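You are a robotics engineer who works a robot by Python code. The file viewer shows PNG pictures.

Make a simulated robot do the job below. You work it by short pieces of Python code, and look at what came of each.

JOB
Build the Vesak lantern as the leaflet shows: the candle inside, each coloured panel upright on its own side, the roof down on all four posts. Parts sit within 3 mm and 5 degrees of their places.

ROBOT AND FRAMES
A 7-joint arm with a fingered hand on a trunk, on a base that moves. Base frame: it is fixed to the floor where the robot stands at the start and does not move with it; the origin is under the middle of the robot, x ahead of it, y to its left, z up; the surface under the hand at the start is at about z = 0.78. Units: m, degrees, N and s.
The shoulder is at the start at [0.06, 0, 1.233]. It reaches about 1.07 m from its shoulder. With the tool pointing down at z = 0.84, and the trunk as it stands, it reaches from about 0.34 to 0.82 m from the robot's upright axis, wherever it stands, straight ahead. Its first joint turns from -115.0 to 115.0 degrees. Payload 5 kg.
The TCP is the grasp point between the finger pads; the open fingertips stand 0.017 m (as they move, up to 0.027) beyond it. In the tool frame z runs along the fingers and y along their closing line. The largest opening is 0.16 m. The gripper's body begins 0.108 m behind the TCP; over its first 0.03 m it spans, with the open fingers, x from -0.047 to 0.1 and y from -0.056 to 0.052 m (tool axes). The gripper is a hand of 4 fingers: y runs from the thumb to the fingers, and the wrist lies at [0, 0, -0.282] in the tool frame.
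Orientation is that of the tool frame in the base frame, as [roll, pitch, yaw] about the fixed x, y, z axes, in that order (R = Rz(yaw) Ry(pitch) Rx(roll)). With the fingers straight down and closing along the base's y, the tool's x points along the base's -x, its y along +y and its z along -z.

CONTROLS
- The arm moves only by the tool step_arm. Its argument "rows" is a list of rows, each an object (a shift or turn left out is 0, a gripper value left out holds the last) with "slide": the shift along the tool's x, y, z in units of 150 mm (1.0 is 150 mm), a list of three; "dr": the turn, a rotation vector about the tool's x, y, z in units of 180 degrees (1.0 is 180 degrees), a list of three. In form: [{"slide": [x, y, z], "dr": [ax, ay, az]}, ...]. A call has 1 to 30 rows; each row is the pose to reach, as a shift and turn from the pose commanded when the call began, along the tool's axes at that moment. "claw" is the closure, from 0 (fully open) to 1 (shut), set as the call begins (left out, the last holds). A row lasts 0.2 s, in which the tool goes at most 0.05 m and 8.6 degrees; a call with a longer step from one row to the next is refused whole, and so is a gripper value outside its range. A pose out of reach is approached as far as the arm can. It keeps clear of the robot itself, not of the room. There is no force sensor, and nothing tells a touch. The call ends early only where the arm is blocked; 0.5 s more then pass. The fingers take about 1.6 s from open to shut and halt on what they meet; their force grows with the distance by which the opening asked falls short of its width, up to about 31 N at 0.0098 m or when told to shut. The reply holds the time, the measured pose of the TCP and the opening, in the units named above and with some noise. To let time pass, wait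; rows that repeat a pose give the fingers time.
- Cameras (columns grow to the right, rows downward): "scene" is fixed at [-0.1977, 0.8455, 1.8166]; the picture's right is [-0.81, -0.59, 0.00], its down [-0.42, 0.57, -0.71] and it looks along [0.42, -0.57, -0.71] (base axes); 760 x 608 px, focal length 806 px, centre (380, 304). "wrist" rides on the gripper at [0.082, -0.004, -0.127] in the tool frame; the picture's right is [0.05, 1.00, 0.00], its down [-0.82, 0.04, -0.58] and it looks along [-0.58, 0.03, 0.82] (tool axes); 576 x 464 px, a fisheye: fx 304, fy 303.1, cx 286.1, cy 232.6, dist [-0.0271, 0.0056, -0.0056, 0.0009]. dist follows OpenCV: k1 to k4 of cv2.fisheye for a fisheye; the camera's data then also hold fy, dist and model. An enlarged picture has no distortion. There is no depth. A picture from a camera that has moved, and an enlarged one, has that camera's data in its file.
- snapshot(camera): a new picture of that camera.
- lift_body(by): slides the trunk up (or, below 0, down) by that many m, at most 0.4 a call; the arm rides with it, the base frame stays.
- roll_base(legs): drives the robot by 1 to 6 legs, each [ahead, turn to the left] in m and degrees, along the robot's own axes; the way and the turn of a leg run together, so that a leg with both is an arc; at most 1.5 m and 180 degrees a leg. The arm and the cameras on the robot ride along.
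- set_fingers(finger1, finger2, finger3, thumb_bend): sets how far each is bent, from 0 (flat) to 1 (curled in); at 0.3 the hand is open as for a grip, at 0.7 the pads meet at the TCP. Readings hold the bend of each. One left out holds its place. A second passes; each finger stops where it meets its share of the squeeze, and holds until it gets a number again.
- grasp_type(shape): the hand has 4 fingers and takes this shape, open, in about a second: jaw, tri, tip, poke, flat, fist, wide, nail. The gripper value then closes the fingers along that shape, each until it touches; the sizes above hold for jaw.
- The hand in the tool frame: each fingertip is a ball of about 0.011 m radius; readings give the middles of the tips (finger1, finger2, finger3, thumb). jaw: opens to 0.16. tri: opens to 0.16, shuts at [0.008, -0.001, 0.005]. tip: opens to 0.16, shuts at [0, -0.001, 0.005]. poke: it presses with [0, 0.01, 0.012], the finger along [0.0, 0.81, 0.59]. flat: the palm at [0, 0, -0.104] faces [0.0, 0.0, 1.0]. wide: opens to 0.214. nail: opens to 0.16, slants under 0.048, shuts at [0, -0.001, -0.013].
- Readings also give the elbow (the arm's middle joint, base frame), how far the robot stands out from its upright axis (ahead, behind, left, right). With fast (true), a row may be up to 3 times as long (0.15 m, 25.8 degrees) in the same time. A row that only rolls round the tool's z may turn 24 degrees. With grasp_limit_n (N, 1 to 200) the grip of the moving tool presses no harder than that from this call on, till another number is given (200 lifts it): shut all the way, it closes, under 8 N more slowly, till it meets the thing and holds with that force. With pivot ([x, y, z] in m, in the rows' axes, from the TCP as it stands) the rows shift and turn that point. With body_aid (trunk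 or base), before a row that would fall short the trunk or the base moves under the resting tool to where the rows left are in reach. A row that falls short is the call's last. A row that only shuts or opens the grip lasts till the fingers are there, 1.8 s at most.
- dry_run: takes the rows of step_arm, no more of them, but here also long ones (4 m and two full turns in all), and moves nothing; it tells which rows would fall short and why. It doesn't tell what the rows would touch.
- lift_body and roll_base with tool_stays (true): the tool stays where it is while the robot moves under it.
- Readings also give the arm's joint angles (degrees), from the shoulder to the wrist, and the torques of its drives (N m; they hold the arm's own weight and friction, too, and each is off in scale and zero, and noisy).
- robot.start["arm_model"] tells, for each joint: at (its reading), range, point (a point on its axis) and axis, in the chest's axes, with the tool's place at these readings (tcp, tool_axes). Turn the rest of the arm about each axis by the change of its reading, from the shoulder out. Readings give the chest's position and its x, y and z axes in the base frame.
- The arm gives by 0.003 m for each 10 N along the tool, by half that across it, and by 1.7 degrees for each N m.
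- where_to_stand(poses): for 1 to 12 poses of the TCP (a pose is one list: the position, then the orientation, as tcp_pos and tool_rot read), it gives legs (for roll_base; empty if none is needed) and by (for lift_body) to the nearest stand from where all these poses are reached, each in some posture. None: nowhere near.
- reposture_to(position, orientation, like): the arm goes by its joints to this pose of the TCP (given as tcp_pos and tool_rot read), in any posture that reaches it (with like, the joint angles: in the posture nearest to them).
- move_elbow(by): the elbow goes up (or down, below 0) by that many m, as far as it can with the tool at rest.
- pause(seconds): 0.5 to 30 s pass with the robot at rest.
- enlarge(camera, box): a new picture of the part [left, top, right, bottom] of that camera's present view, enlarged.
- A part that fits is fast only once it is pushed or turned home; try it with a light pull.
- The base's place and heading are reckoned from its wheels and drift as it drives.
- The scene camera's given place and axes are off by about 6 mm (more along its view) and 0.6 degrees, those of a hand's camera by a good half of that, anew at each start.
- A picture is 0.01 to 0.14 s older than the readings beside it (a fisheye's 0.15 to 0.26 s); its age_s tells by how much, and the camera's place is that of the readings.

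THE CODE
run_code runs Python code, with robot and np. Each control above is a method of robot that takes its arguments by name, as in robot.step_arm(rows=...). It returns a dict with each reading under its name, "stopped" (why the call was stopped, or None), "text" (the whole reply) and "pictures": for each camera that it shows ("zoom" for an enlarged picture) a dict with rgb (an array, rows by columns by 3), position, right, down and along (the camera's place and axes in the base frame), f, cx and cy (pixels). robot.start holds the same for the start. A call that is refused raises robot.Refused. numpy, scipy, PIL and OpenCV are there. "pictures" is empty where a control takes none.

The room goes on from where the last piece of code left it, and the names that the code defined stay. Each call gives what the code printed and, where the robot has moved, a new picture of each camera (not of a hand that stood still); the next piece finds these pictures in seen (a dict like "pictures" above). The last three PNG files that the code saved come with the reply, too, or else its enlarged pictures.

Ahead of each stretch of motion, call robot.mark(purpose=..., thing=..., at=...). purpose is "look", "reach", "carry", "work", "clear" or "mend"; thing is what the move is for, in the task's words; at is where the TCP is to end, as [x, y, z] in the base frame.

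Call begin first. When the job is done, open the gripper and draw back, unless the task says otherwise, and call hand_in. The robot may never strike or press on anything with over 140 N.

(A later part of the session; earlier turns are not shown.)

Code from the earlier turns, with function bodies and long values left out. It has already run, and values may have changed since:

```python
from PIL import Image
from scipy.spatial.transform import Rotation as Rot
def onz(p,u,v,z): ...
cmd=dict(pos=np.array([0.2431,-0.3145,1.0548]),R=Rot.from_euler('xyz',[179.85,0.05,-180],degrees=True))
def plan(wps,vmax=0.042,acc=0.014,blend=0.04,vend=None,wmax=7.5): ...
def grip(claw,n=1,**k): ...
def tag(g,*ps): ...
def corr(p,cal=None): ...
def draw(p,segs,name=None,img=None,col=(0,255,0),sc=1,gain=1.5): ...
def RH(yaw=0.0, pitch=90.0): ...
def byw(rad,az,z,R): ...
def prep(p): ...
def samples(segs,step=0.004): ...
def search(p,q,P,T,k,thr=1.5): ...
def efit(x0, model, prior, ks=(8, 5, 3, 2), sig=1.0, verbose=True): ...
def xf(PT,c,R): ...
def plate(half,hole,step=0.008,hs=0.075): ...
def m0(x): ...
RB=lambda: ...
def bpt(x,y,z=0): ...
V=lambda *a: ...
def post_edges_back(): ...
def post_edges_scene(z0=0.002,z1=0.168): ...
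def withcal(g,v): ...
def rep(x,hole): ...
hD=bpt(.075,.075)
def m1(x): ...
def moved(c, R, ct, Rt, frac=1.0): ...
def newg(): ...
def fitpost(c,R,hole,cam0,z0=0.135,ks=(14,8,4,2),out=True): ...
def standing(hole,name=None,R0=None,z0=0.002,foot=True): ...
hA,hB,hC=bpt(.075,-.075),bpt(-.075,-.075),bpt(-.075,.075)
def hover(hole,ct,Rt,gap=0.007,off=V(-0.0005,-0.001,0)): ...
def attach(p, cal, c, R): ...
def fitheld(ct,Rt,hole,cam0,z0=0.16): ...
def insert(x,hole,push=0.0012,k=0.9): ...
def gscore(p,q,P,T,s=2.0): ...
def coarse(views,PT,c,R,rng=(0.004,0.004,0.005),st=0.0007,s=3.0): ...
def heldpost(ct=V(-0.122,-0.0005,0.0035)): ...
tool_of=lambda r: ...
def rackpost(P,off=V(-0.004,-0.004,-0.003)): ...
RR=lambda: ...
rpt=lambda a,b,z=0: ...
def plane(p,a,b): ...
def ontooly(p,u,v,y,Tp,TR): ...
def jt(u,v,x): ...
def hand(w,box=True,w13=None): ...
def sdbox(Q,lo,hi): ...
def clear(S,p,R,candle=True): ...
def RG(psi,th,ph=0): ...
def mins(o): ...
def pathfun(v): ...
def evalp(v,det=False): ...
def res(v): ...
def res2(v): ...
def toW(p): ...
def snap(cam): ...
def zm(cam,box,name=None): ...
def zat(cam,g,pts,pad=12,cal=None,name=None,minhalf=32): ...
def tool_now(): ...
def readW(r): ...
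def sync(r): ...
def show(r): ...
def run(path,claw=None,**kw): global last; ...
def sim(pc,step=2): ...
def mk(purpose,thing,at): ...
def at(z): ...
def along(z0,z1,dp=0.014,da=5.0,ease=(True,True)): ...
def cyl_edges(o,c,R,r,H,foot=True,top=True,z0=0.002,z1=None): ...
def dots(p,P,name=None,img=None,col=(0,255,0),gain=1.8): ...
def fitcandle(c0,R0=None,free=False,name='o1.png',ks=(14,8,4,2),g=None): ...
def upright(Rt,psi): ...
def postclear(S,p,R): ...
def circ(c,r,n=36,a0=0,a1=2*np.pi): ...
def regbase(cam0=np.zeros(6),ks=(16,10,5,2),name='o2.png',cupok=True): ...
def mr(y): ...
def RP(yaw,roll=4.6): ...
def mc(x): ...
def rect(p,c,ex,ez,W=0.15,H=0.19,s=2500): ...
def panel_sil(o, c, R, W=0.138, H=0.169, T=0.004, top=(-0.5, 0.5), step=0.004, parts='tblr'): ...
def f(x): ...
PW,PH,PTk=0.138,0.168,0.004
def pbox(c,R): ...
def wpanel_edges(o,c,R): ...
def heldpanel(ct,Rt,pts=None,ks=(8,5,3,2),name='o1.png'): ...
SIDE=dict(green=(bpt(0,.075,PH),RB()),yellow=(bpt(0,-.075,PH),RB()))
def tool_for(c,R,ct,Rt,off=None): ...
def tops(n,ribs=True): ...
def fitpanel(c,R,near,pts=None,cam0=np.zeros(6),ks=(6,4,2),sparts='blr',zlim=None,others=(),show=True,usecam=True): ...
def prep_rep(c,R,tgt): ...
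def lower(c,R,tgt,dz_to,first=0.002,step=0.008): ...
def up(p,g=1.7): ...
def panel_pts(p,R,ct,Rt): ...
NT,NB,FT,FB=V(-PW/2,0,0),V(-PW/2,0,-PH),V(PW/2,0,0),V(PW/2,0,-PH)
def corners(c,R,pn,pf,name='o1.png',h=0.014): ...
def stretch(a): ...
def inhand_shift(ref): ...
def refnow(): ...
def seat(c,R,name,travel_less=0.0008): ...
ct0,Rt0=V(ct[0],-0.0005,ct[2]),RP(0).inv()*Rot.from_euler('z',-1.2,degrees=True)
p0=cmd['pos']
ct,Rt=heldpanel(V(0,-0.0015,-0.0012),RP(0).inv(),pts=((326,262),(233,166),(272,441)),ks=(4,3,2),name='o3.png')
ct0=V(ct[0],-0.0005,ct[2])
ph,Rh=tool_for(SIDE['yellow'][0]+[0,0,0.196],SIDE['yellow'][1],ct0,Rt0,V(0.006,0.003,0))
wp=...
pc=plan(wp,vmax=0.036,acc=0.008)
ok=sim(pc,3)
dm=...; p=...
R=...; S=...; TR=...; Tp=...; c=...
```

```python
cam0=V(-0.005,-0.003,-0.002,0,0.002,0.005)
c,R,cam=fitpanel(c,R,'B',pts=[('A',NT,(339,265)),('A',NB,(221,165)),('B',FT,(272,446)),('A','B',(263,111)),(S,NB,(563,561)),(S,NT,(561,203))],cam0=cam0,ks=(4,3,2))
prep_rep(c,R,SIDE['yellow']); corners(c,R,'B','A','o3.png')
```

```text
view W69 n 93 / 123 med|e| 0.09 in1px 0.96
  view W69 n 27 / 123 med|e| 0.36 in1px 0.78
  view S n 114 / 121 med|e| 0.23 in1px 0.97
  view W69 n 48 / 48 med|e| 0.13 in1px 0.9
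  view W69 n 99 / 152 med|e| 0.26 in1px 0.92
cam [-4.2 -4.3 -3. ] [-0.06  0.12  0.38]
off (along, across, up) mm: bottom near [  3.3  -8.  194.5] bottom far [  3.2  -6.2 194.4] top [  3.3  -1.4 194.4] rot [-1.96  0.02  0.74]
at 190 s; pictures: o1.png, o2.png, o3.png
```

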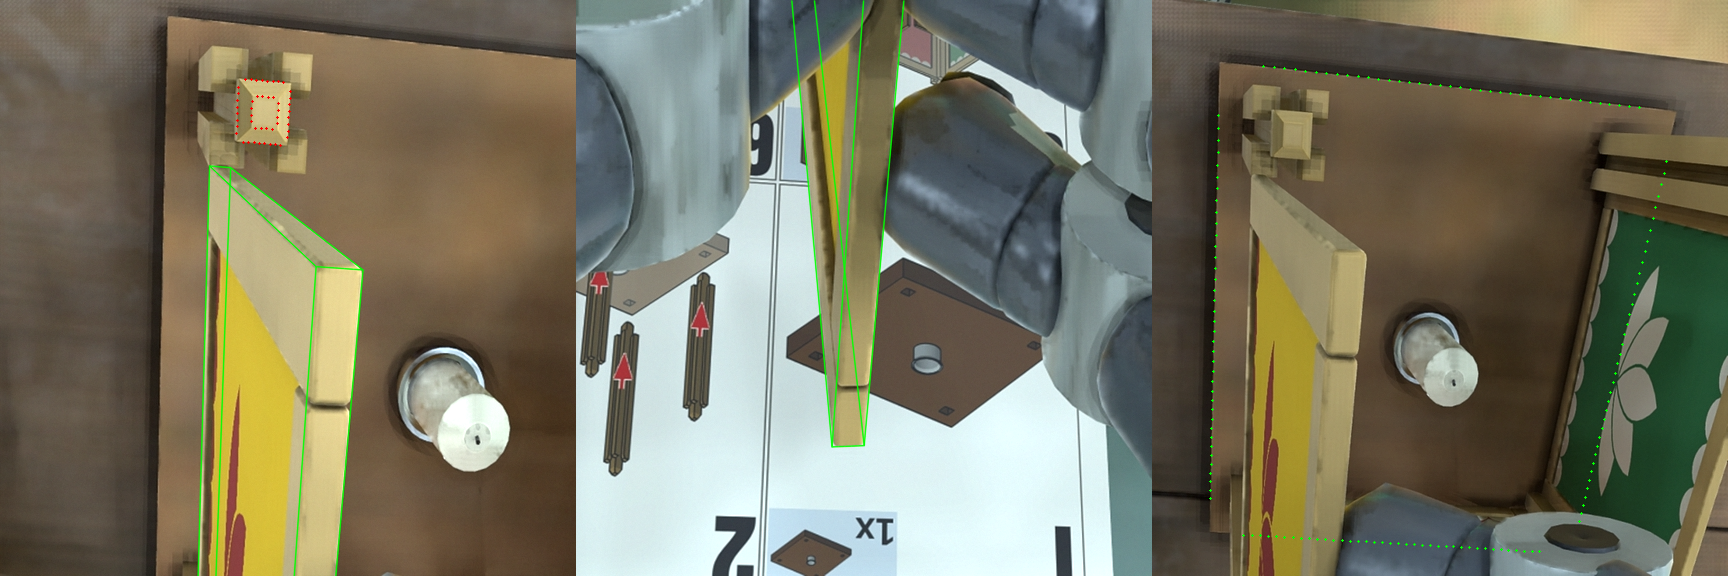

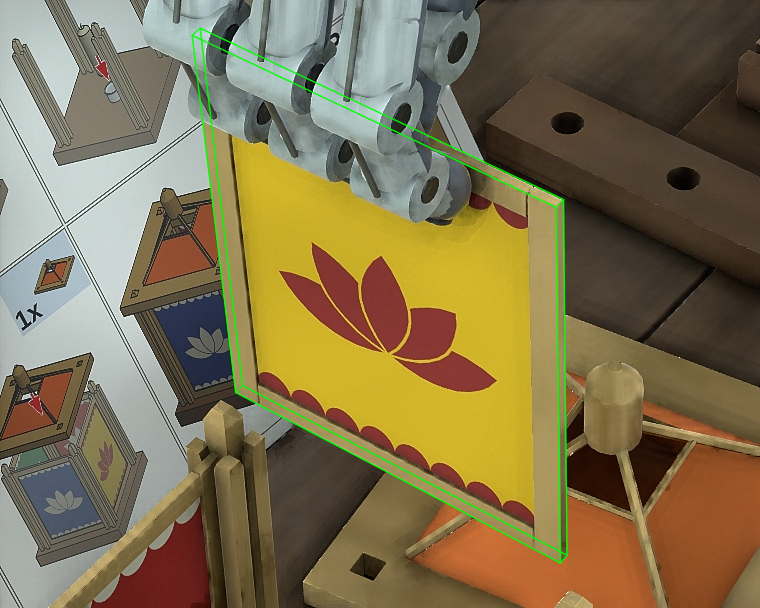

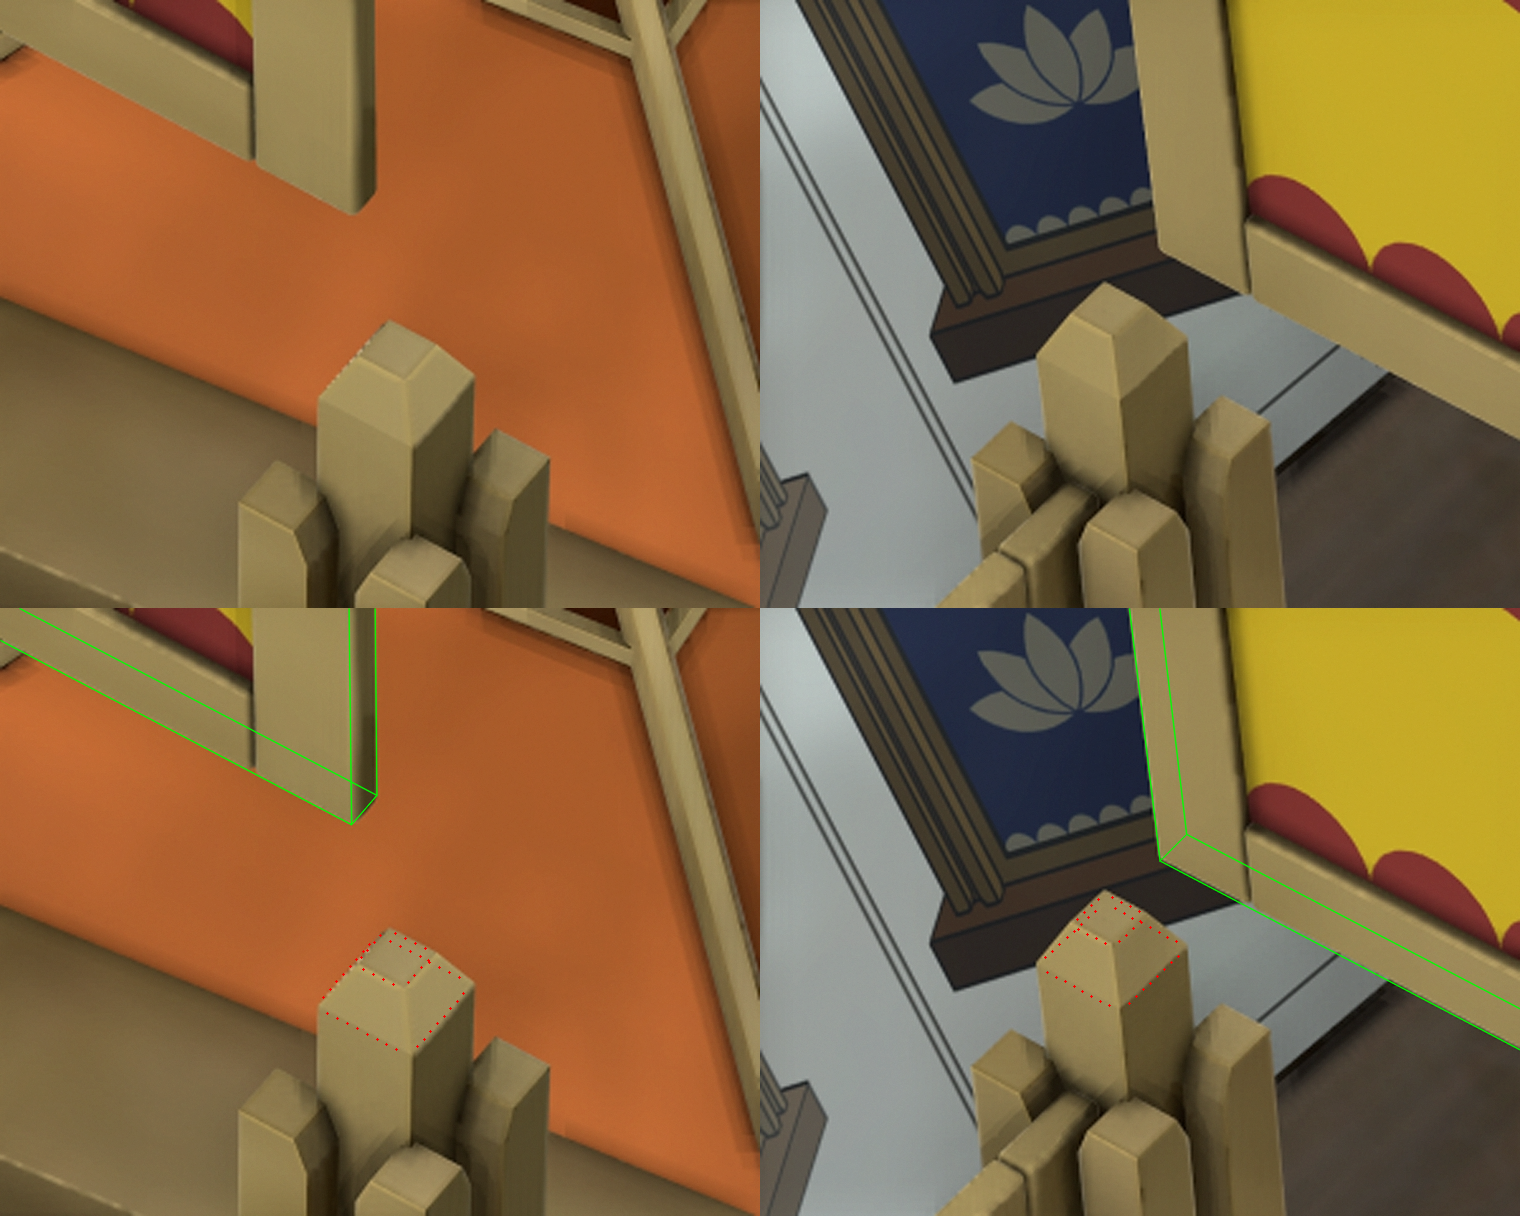

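```python
pc=lower(c,R,SIDE['yellow'],0.1755,first=0.002,step=0.006); pc=[(pc[0][0]+[0,0,0.0015],pc[0][1])]+pc
run(pc)
c=SIDE['yellow'][0]+[0,0,0.175]; R=SIDE['yellow'][1]
c,R,cam=fitpanel(c,R,'B',cam0=cam,ks=(8,5,3,2))
prep_rep(c,R,SIDE['yellow']); corners(c,R,'B','A','o3.png')
```

```text
t 191.5 tcpW [0.2623 0.2838 1.1458] -cmd mm [-0.8  0.5  1.2] deg [0.04 0.15 0.02] w 0.0007 q [14.0, -8.2, 56.4, 130.1, -0.7, 59.8, -75.1]
  view W70 n 89 / 123 med|e| 0.14 in1px 0.96
  view W70 n 21 / 123 med|e| 0.31 in1px 0.86
  view S n 108 / 121 med|e| 0.21 in1px 0.98
  view W70 n 37 / 48 med|e| 0.53 in1px 0.89
  view W70 n 98 / 152 med|e| 0.15 in1px 0.92
cam [-3.9 -3.6 -4.1] [0.05 0.16 0.35]
off (along, across, up) mm: bottom near [ -0.6   0.7 177.1] bottom far [ -0.6   1.  177.1] top [ -0.6   0.9 177.1] rot [-0.01  0.02  0.16]
at 192 s; pictures: scene, wrist, o1.png, o2.png, o3.png
```

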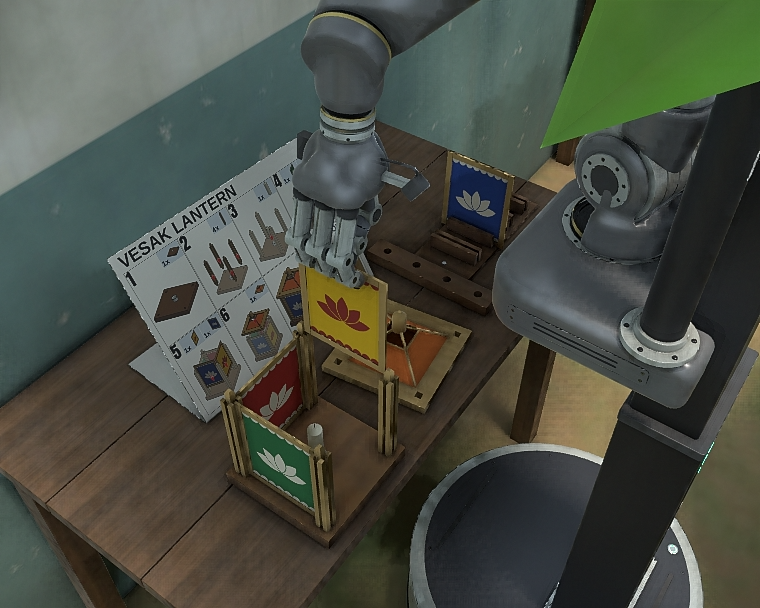

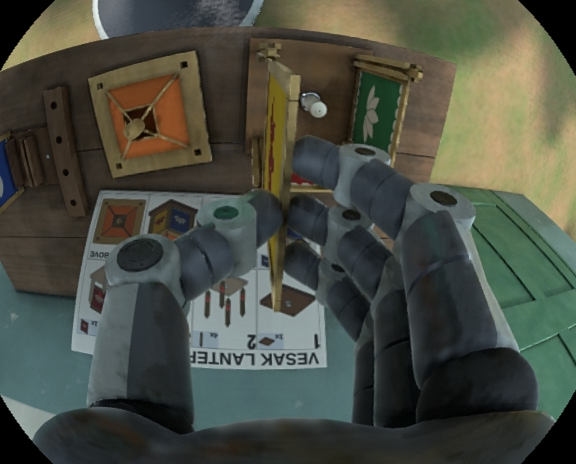

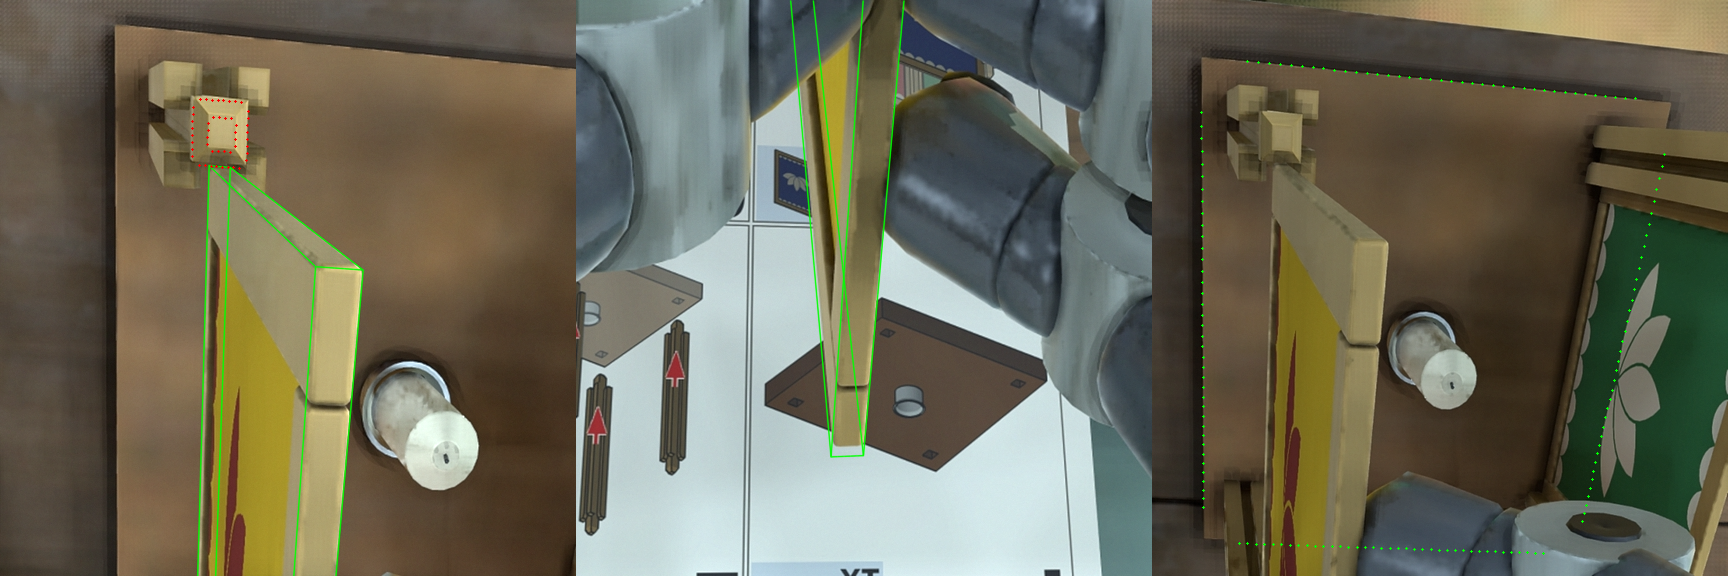

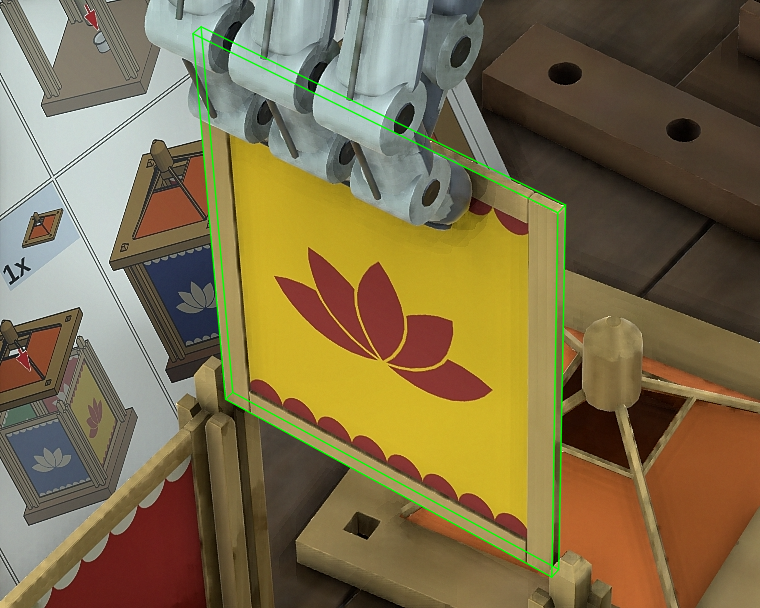

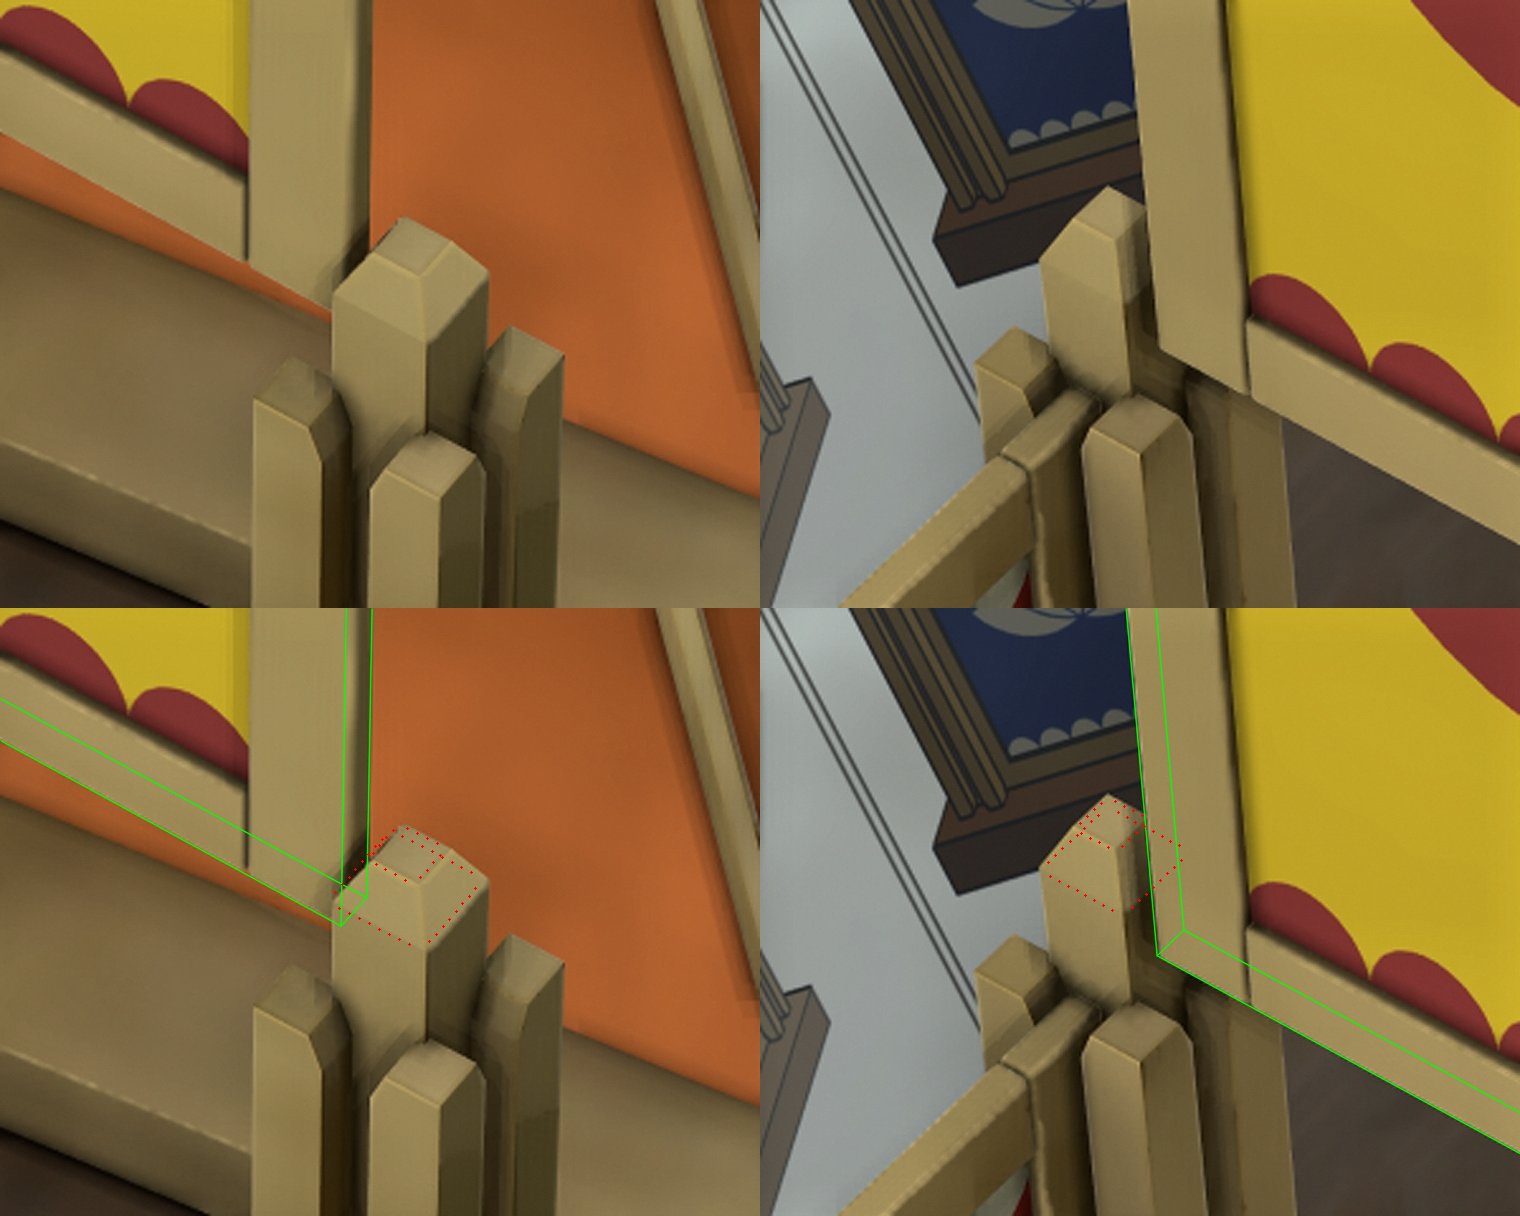

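```python
c=SIDE['yellow'][0]+SIDE['yellow'][1].apply([-0.0003,0.0006,0.1760]); R=SIDE['yellow'][1]*Rot.from_euler('z',0.1,degrees=True)
pcs=plan([(cmd['pos']+[0,0,-0.176],cmd['R'])],vmax=0.02); 
if sim(pcs,3): seat(c,R,'yellow',0.0005)
```

```text
[0.263 0.283 1.138] [ 14.  -7.  57. 131.  -1.  58. -74.] 0.0002 elbow [-0.    0.04  1.62] wrist [0.26 0.25 1.42]
[0.263 0.283 1.084] [ 15.   3.  61. 134.  -9.  46. -59.] 0.0 elbow [0.06 0.02 1.62] wrist [0.26 0.25 1.36]
[0.263 0.283 1.029] [  6.  14.  55. 137. -23.  36. -42.] 0.0 elbow [0.13 0.02 1.6 ] wrist [0.26 0.25 1.31]
[0.263 0.283 0.975] [ -5.  22.  44. 138. -34.  27. -28.] 0.0 elbow [0.18 0.04 1.58] wrist [0.26 0.25 1.25]
[0.263 0.283 0.969] [ -7.  23.  42. 138. -35.  26. -26.] 0.0002 elbow [0.19 0.05 1.58] wrist [0.26 0.25 1.25]
11 every row is in reach
t 193.1 tcpW [0.2627 0.2826 1.1234] -cmd mm [-0.7 -0.1  1.8] deg [0.04 0.05 0.22] w 0.0007 q [14.3, -4.7, 58.2, 132.0, -2.2, 54.5, -70.8]
shift in the pinch (px) [(1, 0, 0.96), (0, 0, 0.99)]
t 195.9 tcpW [0.2637 0.2829 0.9703] -cmd mm [0.3 0.2 1.2] deg [0.04 0.05 0.22] w 0.0 q [-7.9, 22.3, 40.6, 138.3, -32.9, 25.3, -28.3]
shift in the pinch (px) [(-5, 0, 0.95), (7, -1, 0.63)]
at 196 s; pictures: scene, wrist, o1.png, o2.png
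```

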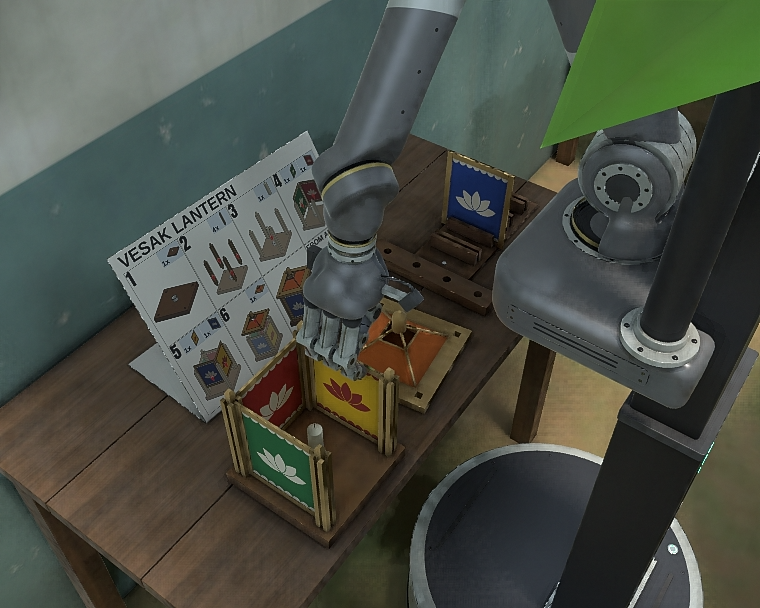

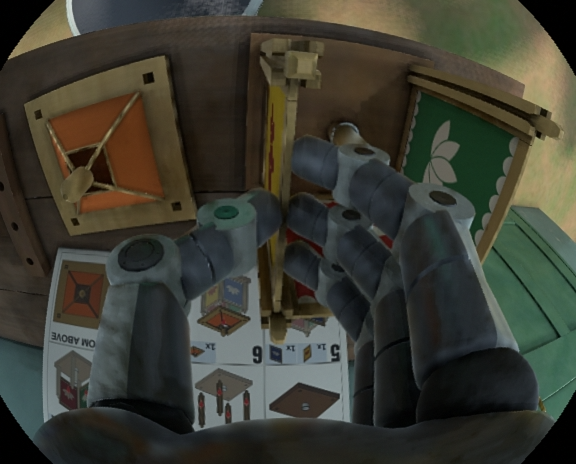

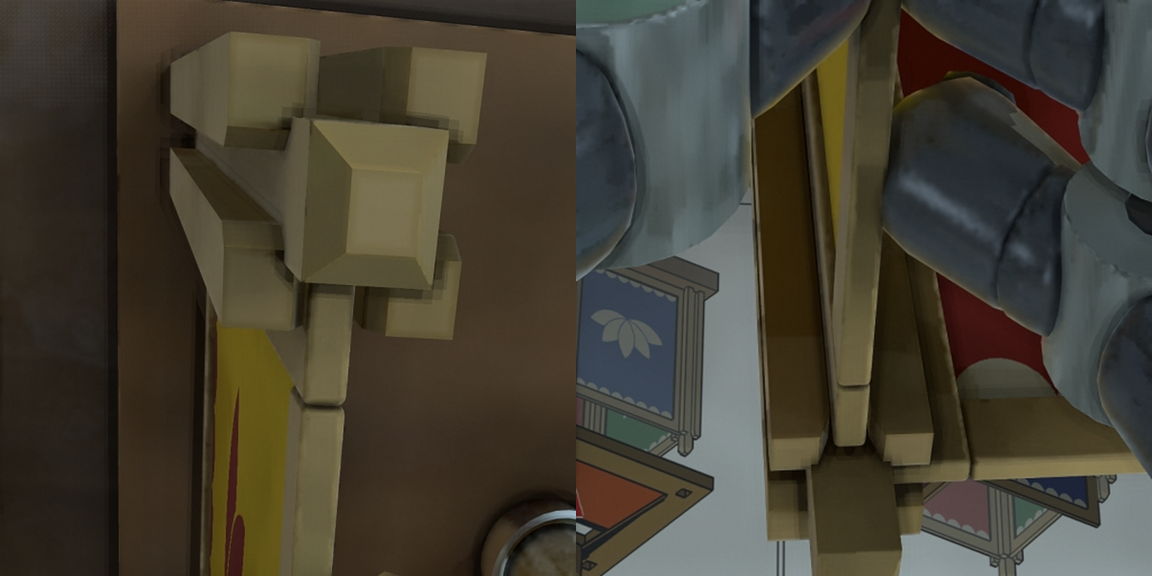

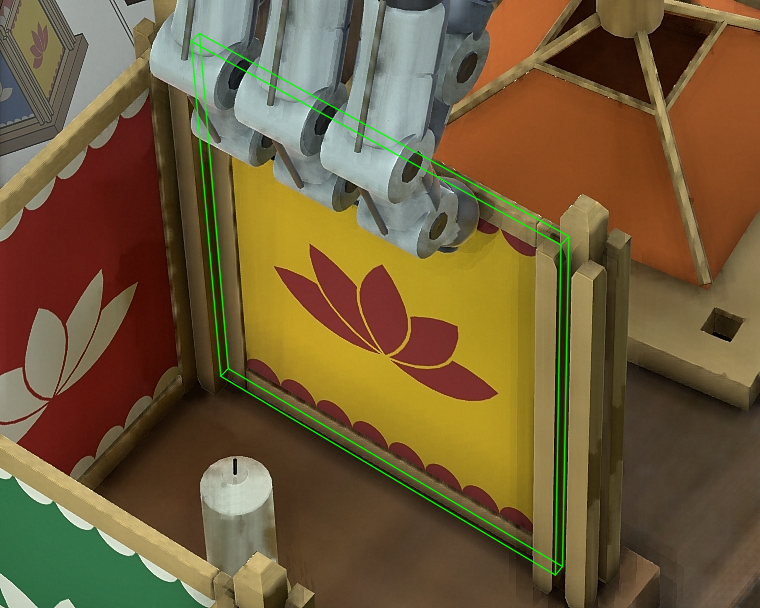

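```python
gB=V(0.3448,-0.2332,0.9558)
wp=[(V(cmd['pos'][0],cmd['pos'][1],1.06),cmd['R']),(V(0.345,0.06,1.065),RP(0.6)),(V(gB[0],gB[1],1.05),RP(0.6)),(gB,RP(0.6))]
pc=plan(wp,vend=(0.008,0.015)); ok=sim(pc,3); dm=1
for p,R_ in pc[:8]: d=postclear(hand(0.03),p-V(0.004,0.003,0),R_); print(p.round(3),(d*1e3).round(0)); dm=min(dm,d.min())
if ok and dm>0.012:
    mk('clear','yellow panel',cmd['pos']+[0,0,0.07]); grip(0.82)
    mk('reach','blue panel',gB); run(pc)
    g=newg(); A=zm('wrist',[240,35,330,135]); B=zm('wrist',[240,225,320,335]); tag(g,A,B)
    Image.fromarray(np.hstack([up(A,1.4),up(B,1.4)])).save('o1.png')
```

```text
[0.263 0.283 0.976] [ -6.  21.  42. 138. -32.  27. -30.] 0.0 elbow [0.18 0.05 1.58] wrist [0.26 0.25 1.26]
[0.273 0.257 1.059] [ 17.   7.  61. 137. -12.  41. -58.] 0.0001 elbow [0.09 0.02 1.62] wrist [0.27 0.23 1.34]
[0.315 0.142 1.063] [ 34.  -0.  56. 140.  -3.  45. -88.] 0.0001 elbow [0.05 0.02 1.62] wrist [0.32 0.12 1.34]
[0.345 0.023 1.063] [  45.    2.   45.  139.   -7.   47. -107.] 0.0 elbow [ 0.06 -0.01  1.62] wrist [0.35 0.   1.34]
[ 0.345 -0.1    1.057] [  55.    6.   36.  136.  -11.   48. -124.] 0.0 elbow [ 0.07 -0.04  1.61] wrist [ 0.35 -0.12  1.34]
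[ 0.345 -0.221  1.043] [  62.   15.   29.  127.  -18.   50. -134.] 0.0 elbow [ 0.09 -0.11  1.6 ] wrist [ 0.35 -0.24  1.32]
[ 0.345 -0.233  0.969] [  59.   26.   25.  127.  -22.   38. -127.] 0.0 elbow [ 0.13 -0.16  1.57] wrist [ 0.35 -0.26  1.25]
[ 0.345 -0.233  0.956] [  59.   27.   24.  127.  -23.   36. -126.] 0.0001 elbow [ 0.14 -0.17  1.56] wrist [ 0.35 -0.26  1.24]
21 every row is in reach
[0.263 0.283 0.976] [29. 27. 94. 94.]
[0.263 0.283 0.997] [ 35.  33. 100. 101.]
[0.264 0.282 1.031] [ 49.  48. 114. 114.]
[0.273 0.257 1.059] [ 63.  71. 151. 147.]
[0.287 0.219 1.061] [ 67.  86. 187. 178.]
[0.301 0.18  1.062] [ 88. 113. 224. 212.]
[0.315 0.142 1.063] [118. 145. 263. 248.]
[0.329 0.103 1.064] [149. 179. 302. 285.]
t 197.2 tcpW [0.2638 0.2829 0.9704] -cmd mm [0.4 0.2 1.3] deg [0.04 0.05 0.22] w 0.0274 q [-7.9, 22.3, 40.6, 138.3, -32.9, 25.3, -28.3]
t 201.8 tcpW [ 0.3451 -0.2321  0.9575] -cmd mm [0.3 1.1 1.7] deg [0.2  0.1  0.34] w 0.0276 q [53.6, 26.3, 18.2, 126.9, -17.7, 36.2, -130.6]
at 202 s; pictures: scene, wrist, o1.png
```

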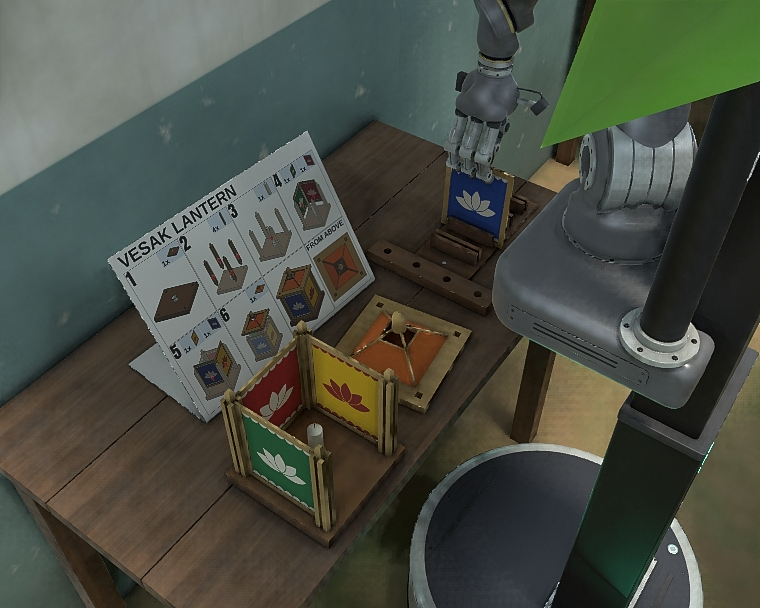

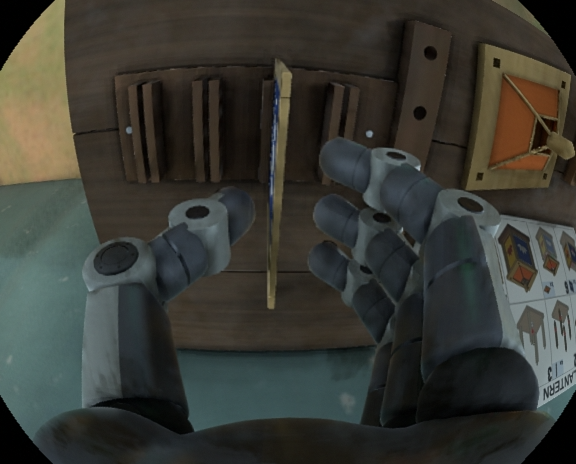

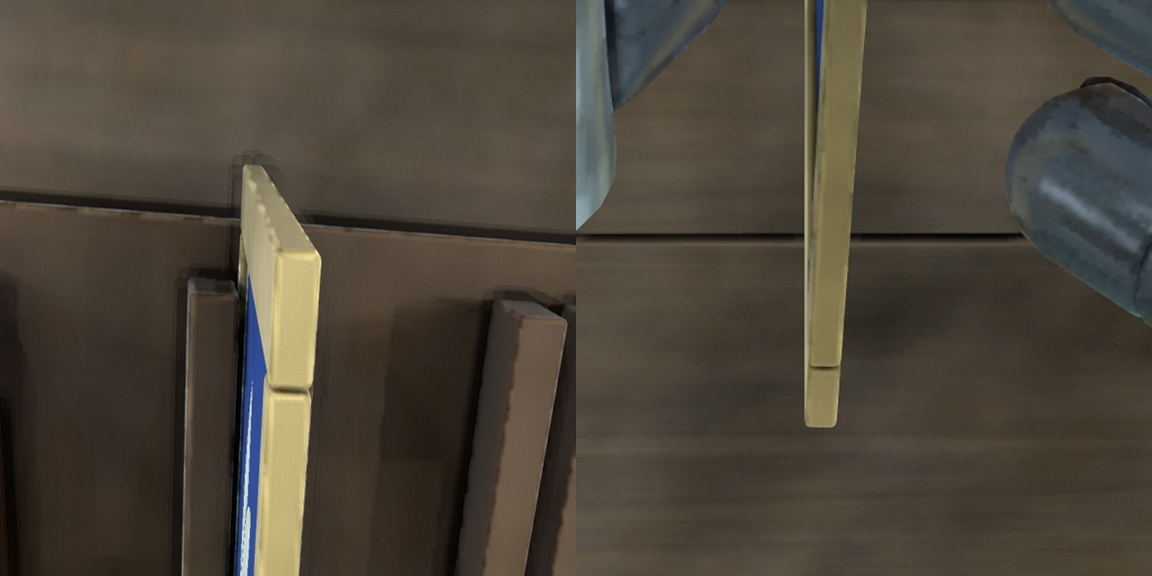

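```python
ct,Rt=heldpanel(V(0,-0.003,0),RP(0).inv(),pts=((299,251),(253,165),(245,427)),ks=(4,3,2),name=None)
grip(1.0,grasp_limit_n=12)
A=zm('wrist',[240,35,330,135]); B=zm('wrist',[240,225,320,335]); Image.fromarray(np.hstack([up(A,1.4),up(B,1.4)])).save('o1.png')
s=snap('scene'); s=corr(s)
for uv in((497,262),(550,195),(497,310),(690,405)): print(uv,[onz(s,*uv,z).round(3) for z in(1.05,1.12)])
ct0,Rt0=V(ct[0],-0.0008,ct[2]),RP(0).inv()*Rot.from_euler('z',-1.0,degrees=True)
ph,Rh=tool_for(SIDE['blue'][0]+[0,0,0.197],SIDE['blue'][1],ct0,Rt0,V(0.005,0.003,0)); print(ph)
p0=cmd['pos']
wp=[(p0+[0,0,0.09],cmd['R']),(V(0.36,-0.04,1.10),RP(8)),(V(0.35,0.13,1.175),RP(38)),(V(ph[0]+0.025,ph[1]-0.012,1.185),RP(86)),(ph,Rh)]
pc=plan(wp,vmax=0.036,acc=0.008); ok=sim(pc,2)
for p,R_ in pc[10:]:
    P=panel_pts(p,R_,ct0,Rt0); d=min(np.linalg.norm(P-(h+[0,0,.188]),axis=1).min() for h in (hA,hB,hC,hD)); print(p.round(3),P[0].round(3),P[-1].round(3),round(d,3))
```

```text
view W72 n 93 / 123 med|e| 0.17 in1px 0.89
  view W72 n 28 / 123 med|e| 0.11 in1px 0.86
panel top in tool [-0.     -0.0044 -0.0006] rot vs tool [-3.42 -0.09 -0.72] sd [0.  0.  0.1 0.4 0.5 0.3]
t 203.3 tcpW [ 0.3451 -0.2322  0.9573] -cmd mm [0.3 1.  1.5] deg [0.2  0.1  0.34] w 0.0 q [53.6, 26.3, 18.2, 126.9, -17.7, 36.2, -130.5]
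(497, 262) [array([0.149, 0.067, 1.05 ]), array([0.116, 0.138, 1.12 ])]
(550, 195) [array([ 0.16 , -0.116,  1.05 ]), array([ 0.126, -0.028,  1.12 ])]
(497, 310) [array([0.101, 0.149, 1.05 ]), array([0.073, 0.213, 1.12 ])]
(690, 405) [array([-0.166,  0.15 ,  1.05 ]), array([-0.17 ,  0.213,  1.12 ])]
[0.1886 0.3552 1.1661]
[ 0.345 -0.233  0.96 ] [  54.   26.   18.  127.  -17.   37. -131.] 0.0 elbow [ 0.14 -0.15  1.56] wrist [ 0.35 -0.26  1.24]
[ 0.345 -0.233  0.991] [  55.   21.   20.  127.  -17.   42. -134.] 0.0 elbow [ 0.13 -0.14  1.58] wrist [ 0.35 -0.26  1.27]
[ 0.346 -0.216  1.046] [  56.   14.   23.  127.  -15.   50. -138.] 0.0 elbow [ 0.1  -0.09  1.6 ] wrist [ 0.35 -0.24  1.33]
[ 0.351 -0.15   1.069] [  52.    7.   27.  131.  -13.   53. -135.] 0.0 elbow [ 0.08 -0.05  1.61] wrist [ 0.35 -0.17  1.35]
[ 0.357 -0.083  1.088] [  48.    2.   31.  133.  -10.   55. -131.] 0.0 elbow [ 0.06 -0.02  1.62] wrist [ 0.36 -0.11  1.37]
[ 0.358 -0.017  1.11 ] [  43.   -2.   36.  133.   -9.   59. -130.] 0.0 elbow [0.04 0.01 1.62] wrist [ 0.36 -0.04  1.39]
[0.355 0.047 1.139] [  38.   -6.   40.  131.   -8.   66. -135.] 0.0 elbow [0.02 0.03 1.62] wrist [0.36 0.03 1.42]
[0.35  0.111 1.166] [  33.   -8.   45.  127.   -9.   71. -139.] 0.0 elbow [0.01 0.04 1.62] wrist [0.36 0.09 1.45]
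[0.322 0.174 1.177] [  27.  -10.   49.  126.   -8.   74. -144.] 0.0 elbow [-0.01  0.05  1.62] wrist [0.34 0.16 1.46]
[0.284 0.233 1.18 ] [  22.  -11.   54.  125.   -7.   75. -147.] 0.0 elbow [-0.02  0.05  1.62] wrist [0.3  0.22 1.46]
[0.247 0.292 1.183] [  17.   -8.   62.  123.   -9.   76. -147.] 0.0001 elbow [-0.01  0.05  1.62] wrist [0.27 0.29 1.46]
[0.214 0.338 1.182] [  13.   -1.   70.  119.  -15.   75. -144.] 0.0001 elbow [0.03 0.04 1.62] wrist [0.24 0.34 1.46]
[0.192 0.354 1.168] [  10.    3.   73.  120.  -19.   72. -139.] 0.0 elbow [0.05 0.03 1.62] wrist [0.21 0.35 1.45]
[0.189 0.355 1.166] [  10.    4.   73.  120.  -19.   72. -139.] 0.0001 elbow [0.06 0.03 1.62] wrist [0.21 0.36 1.45]
26 every row is in reach
[ 0.358 -0.017  1.11 ] [ 0.286 -0.034  0.943] [ 0.421 -0.007  0.943] 0.301
[0.357 0.015 1.124] [ 0.286 -0.008  0.957] [0.418 0.031 0.957] 0.263
[0.355 0.047 1.139] [0.286 0.017 0.971] [0.414 0.07  0.971] 0.224
[0.353 0.079 1.153] [0.288 0.043 0.985] [0.409 0.108 0.985] 0.187
[0.35  0.111 1.166] [0.288 0.069 0.999] [0.403 0.146 0.999] 0.149
[0.339 0.144 1.174] [0.282 0.096 1.007] [0.388 0.184 1.007] 0.11
[0.322 0.174 1.177] [0.27 0.12 1.01] [0.365 0.221 1.01 ] 0.069
[0.303 0.203 1.178] [0.258 0.144 1.011] [0.34  0.255 1.011] 0.032
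[0.284 0.233 1.18 ] [0.246 0.17  1.012] [0.314 0.289 1.012] 0.032
[0.265 0.262 1.181] [0.234 0.196 1.014] [0.288 0.322 1.014] 0.065
[0.247 0.292 1.183] [0.223 0.222 1.015] [0.262 0.355 1.015] 0.057
[0.228 0.32  1.184] [0.212 0.249 1.016] [0.236 0.385 1.016] 0.041
[0.214 0.338 1.182] [0.204 0.266 1.014] [0.216 0.404 1.014] 0.032
[0.2   0.35  1.175] [0.194 0.278 1.008] [0.199 0.416 1.008] 0.02
[0.192 0.354 1.168] [0.188 0.282 1.001] [0.188 0.42  1.001] 0.012
[0.189 0.355 1.166] [0.185 0.283 0.999] [0.184 0.421 0.999] 0.011
at 203 s; pictures: scene, wrist, o1.png
```

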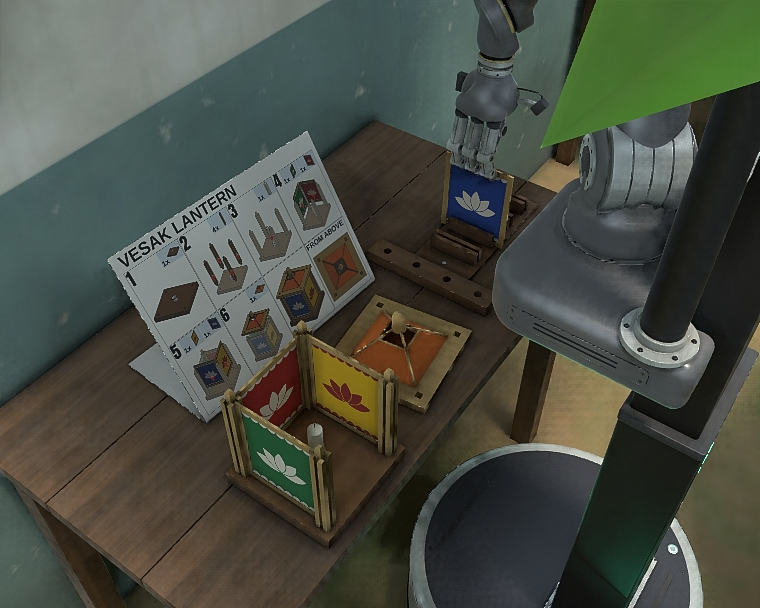

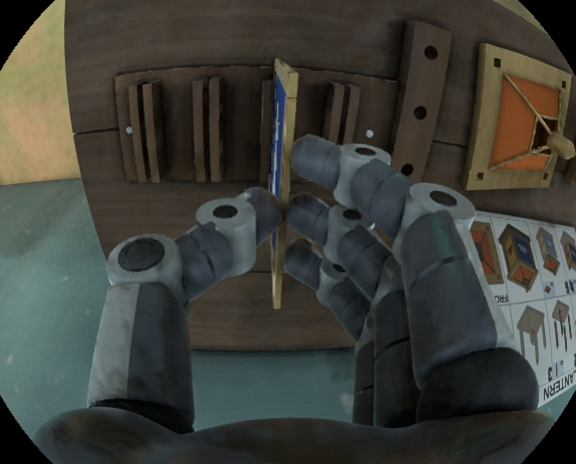

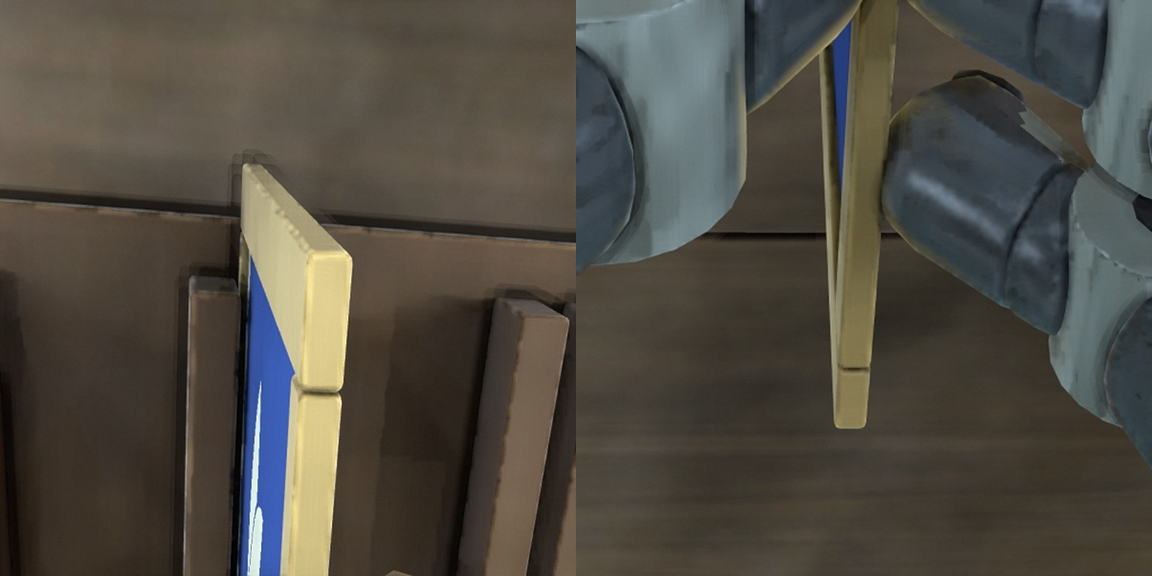

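```python
mk('carry','blue panel',ph-[0,0,0.197]); run(pc)
A=zm('wrist',[240,35,330,135]); B=zm('wrist',[240,225,320,335]); Image.fromarray(np.hstack([up(A,1.4),up(B,1.4)])).save('o1.png')
Tp,TR=tool_now(); c=Tp-V(0.005,0.003,0.002)+TR.apply(ct0); R=TR*Rt0
S=zat('scene',None,[c+R.apply([a*PW/2,0,-z*PH]) for a in(-1,1) for z in(0,1)],8); draw(S,pbox(c,R),'o2.png')
```

```text
t 209.0 tcpW [0.1887 0.3549 1.1685] -cmd mm [ 0.1 -0.3  2.4] deg [0.1  0.   0.08] w 0.0 q [6.5, 3.4, 70.0, 120.4, -18.7, 71.3, -139.3]
at 209 s; pictures: scene, wrist, o1.png, o2.png
```

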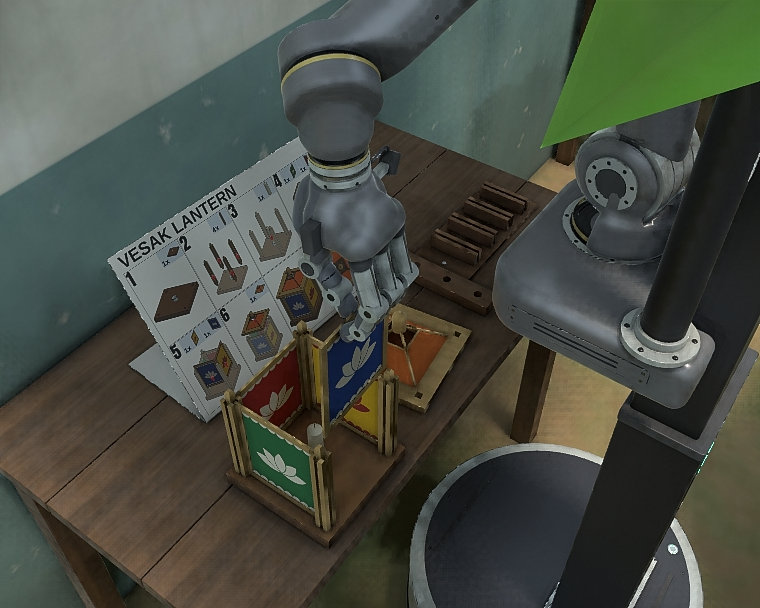

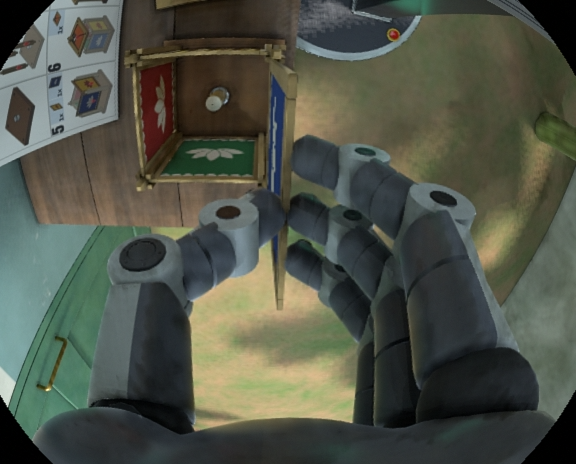

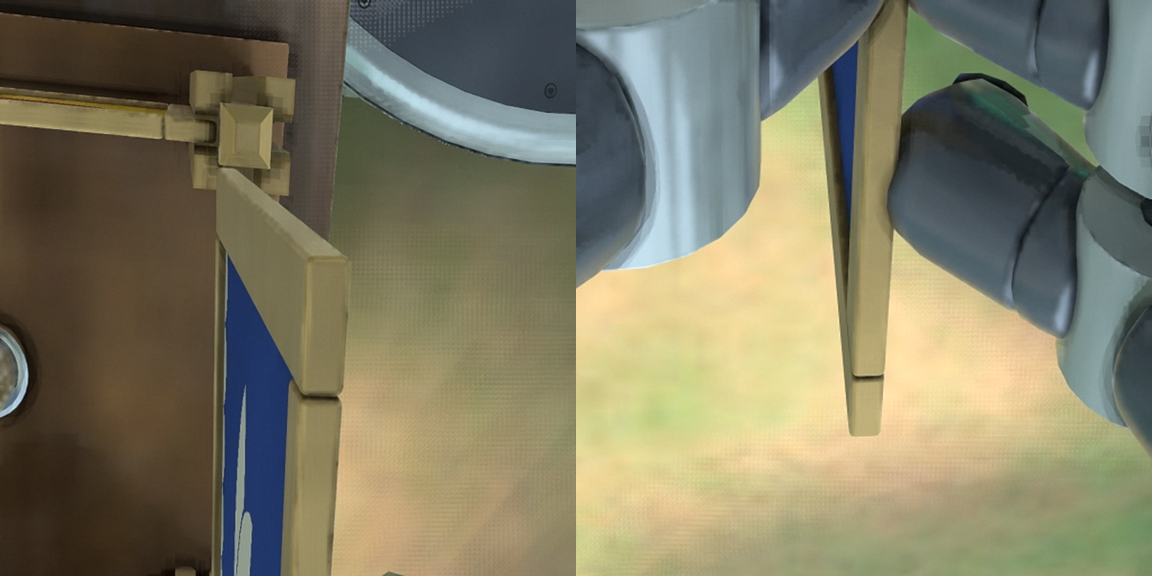

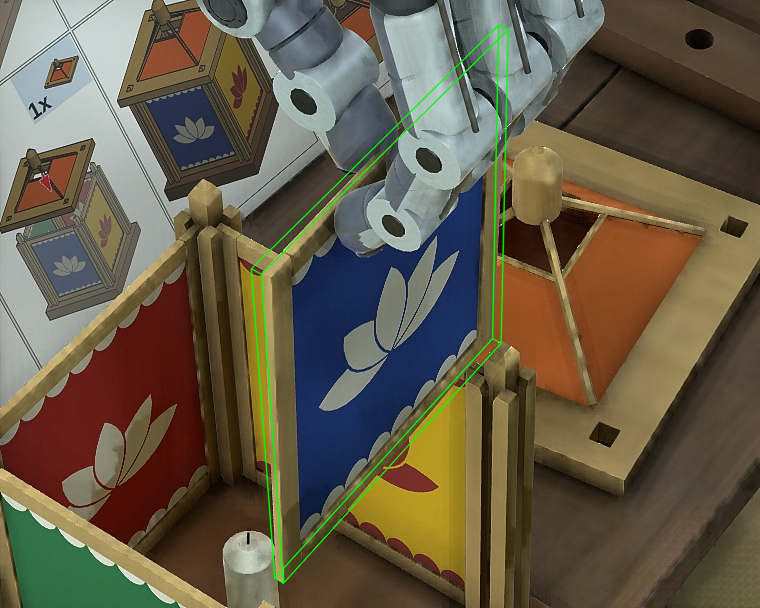

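```python
cam0=V(-0.004,-0.003,-0.003,0,0.002,0.005)
c,R,cam=fitpanel(c,R,'B',pts=[('A',NT,(326,257)),('A',NB,(228,168)),('B',FT,(289,436)),('A','B',(245,135)),(S,FB,(280,578)),(S,FT,(266,273))],cam0=cam0,ks=(4,3,2))
prep_rep(c,R,SIDE['blue']); corners(c,R,'B','C','o3.png')
```

```text
view W73 n 91 / 123 med|e| 0.23 in1px 0.92
  view W73 n 28 / 123 med|e| 0.11 in1px 0.82
  view S n 118 / 121 med|e| 0.83 in1px 0.55
  view W73 n 46 / 48 med|e| 1.08 in1px 0.43
  view W73 n 77 / 152 med|e| 0.19 in1px 0.83
cam [-6.6 -3.7 -3.7] [ 0.02 -0.19  0.31]
off (along, across, up) mm: bottom near [ -0.6  -3.8 195.9] bottom far [ -0.7   0.9 197. ] top [ -2.2   2.6 196.4] rot [-1.39 -0.48  1.93]
at 209 s; pictures: o1.png, o2.png, o3.png
```

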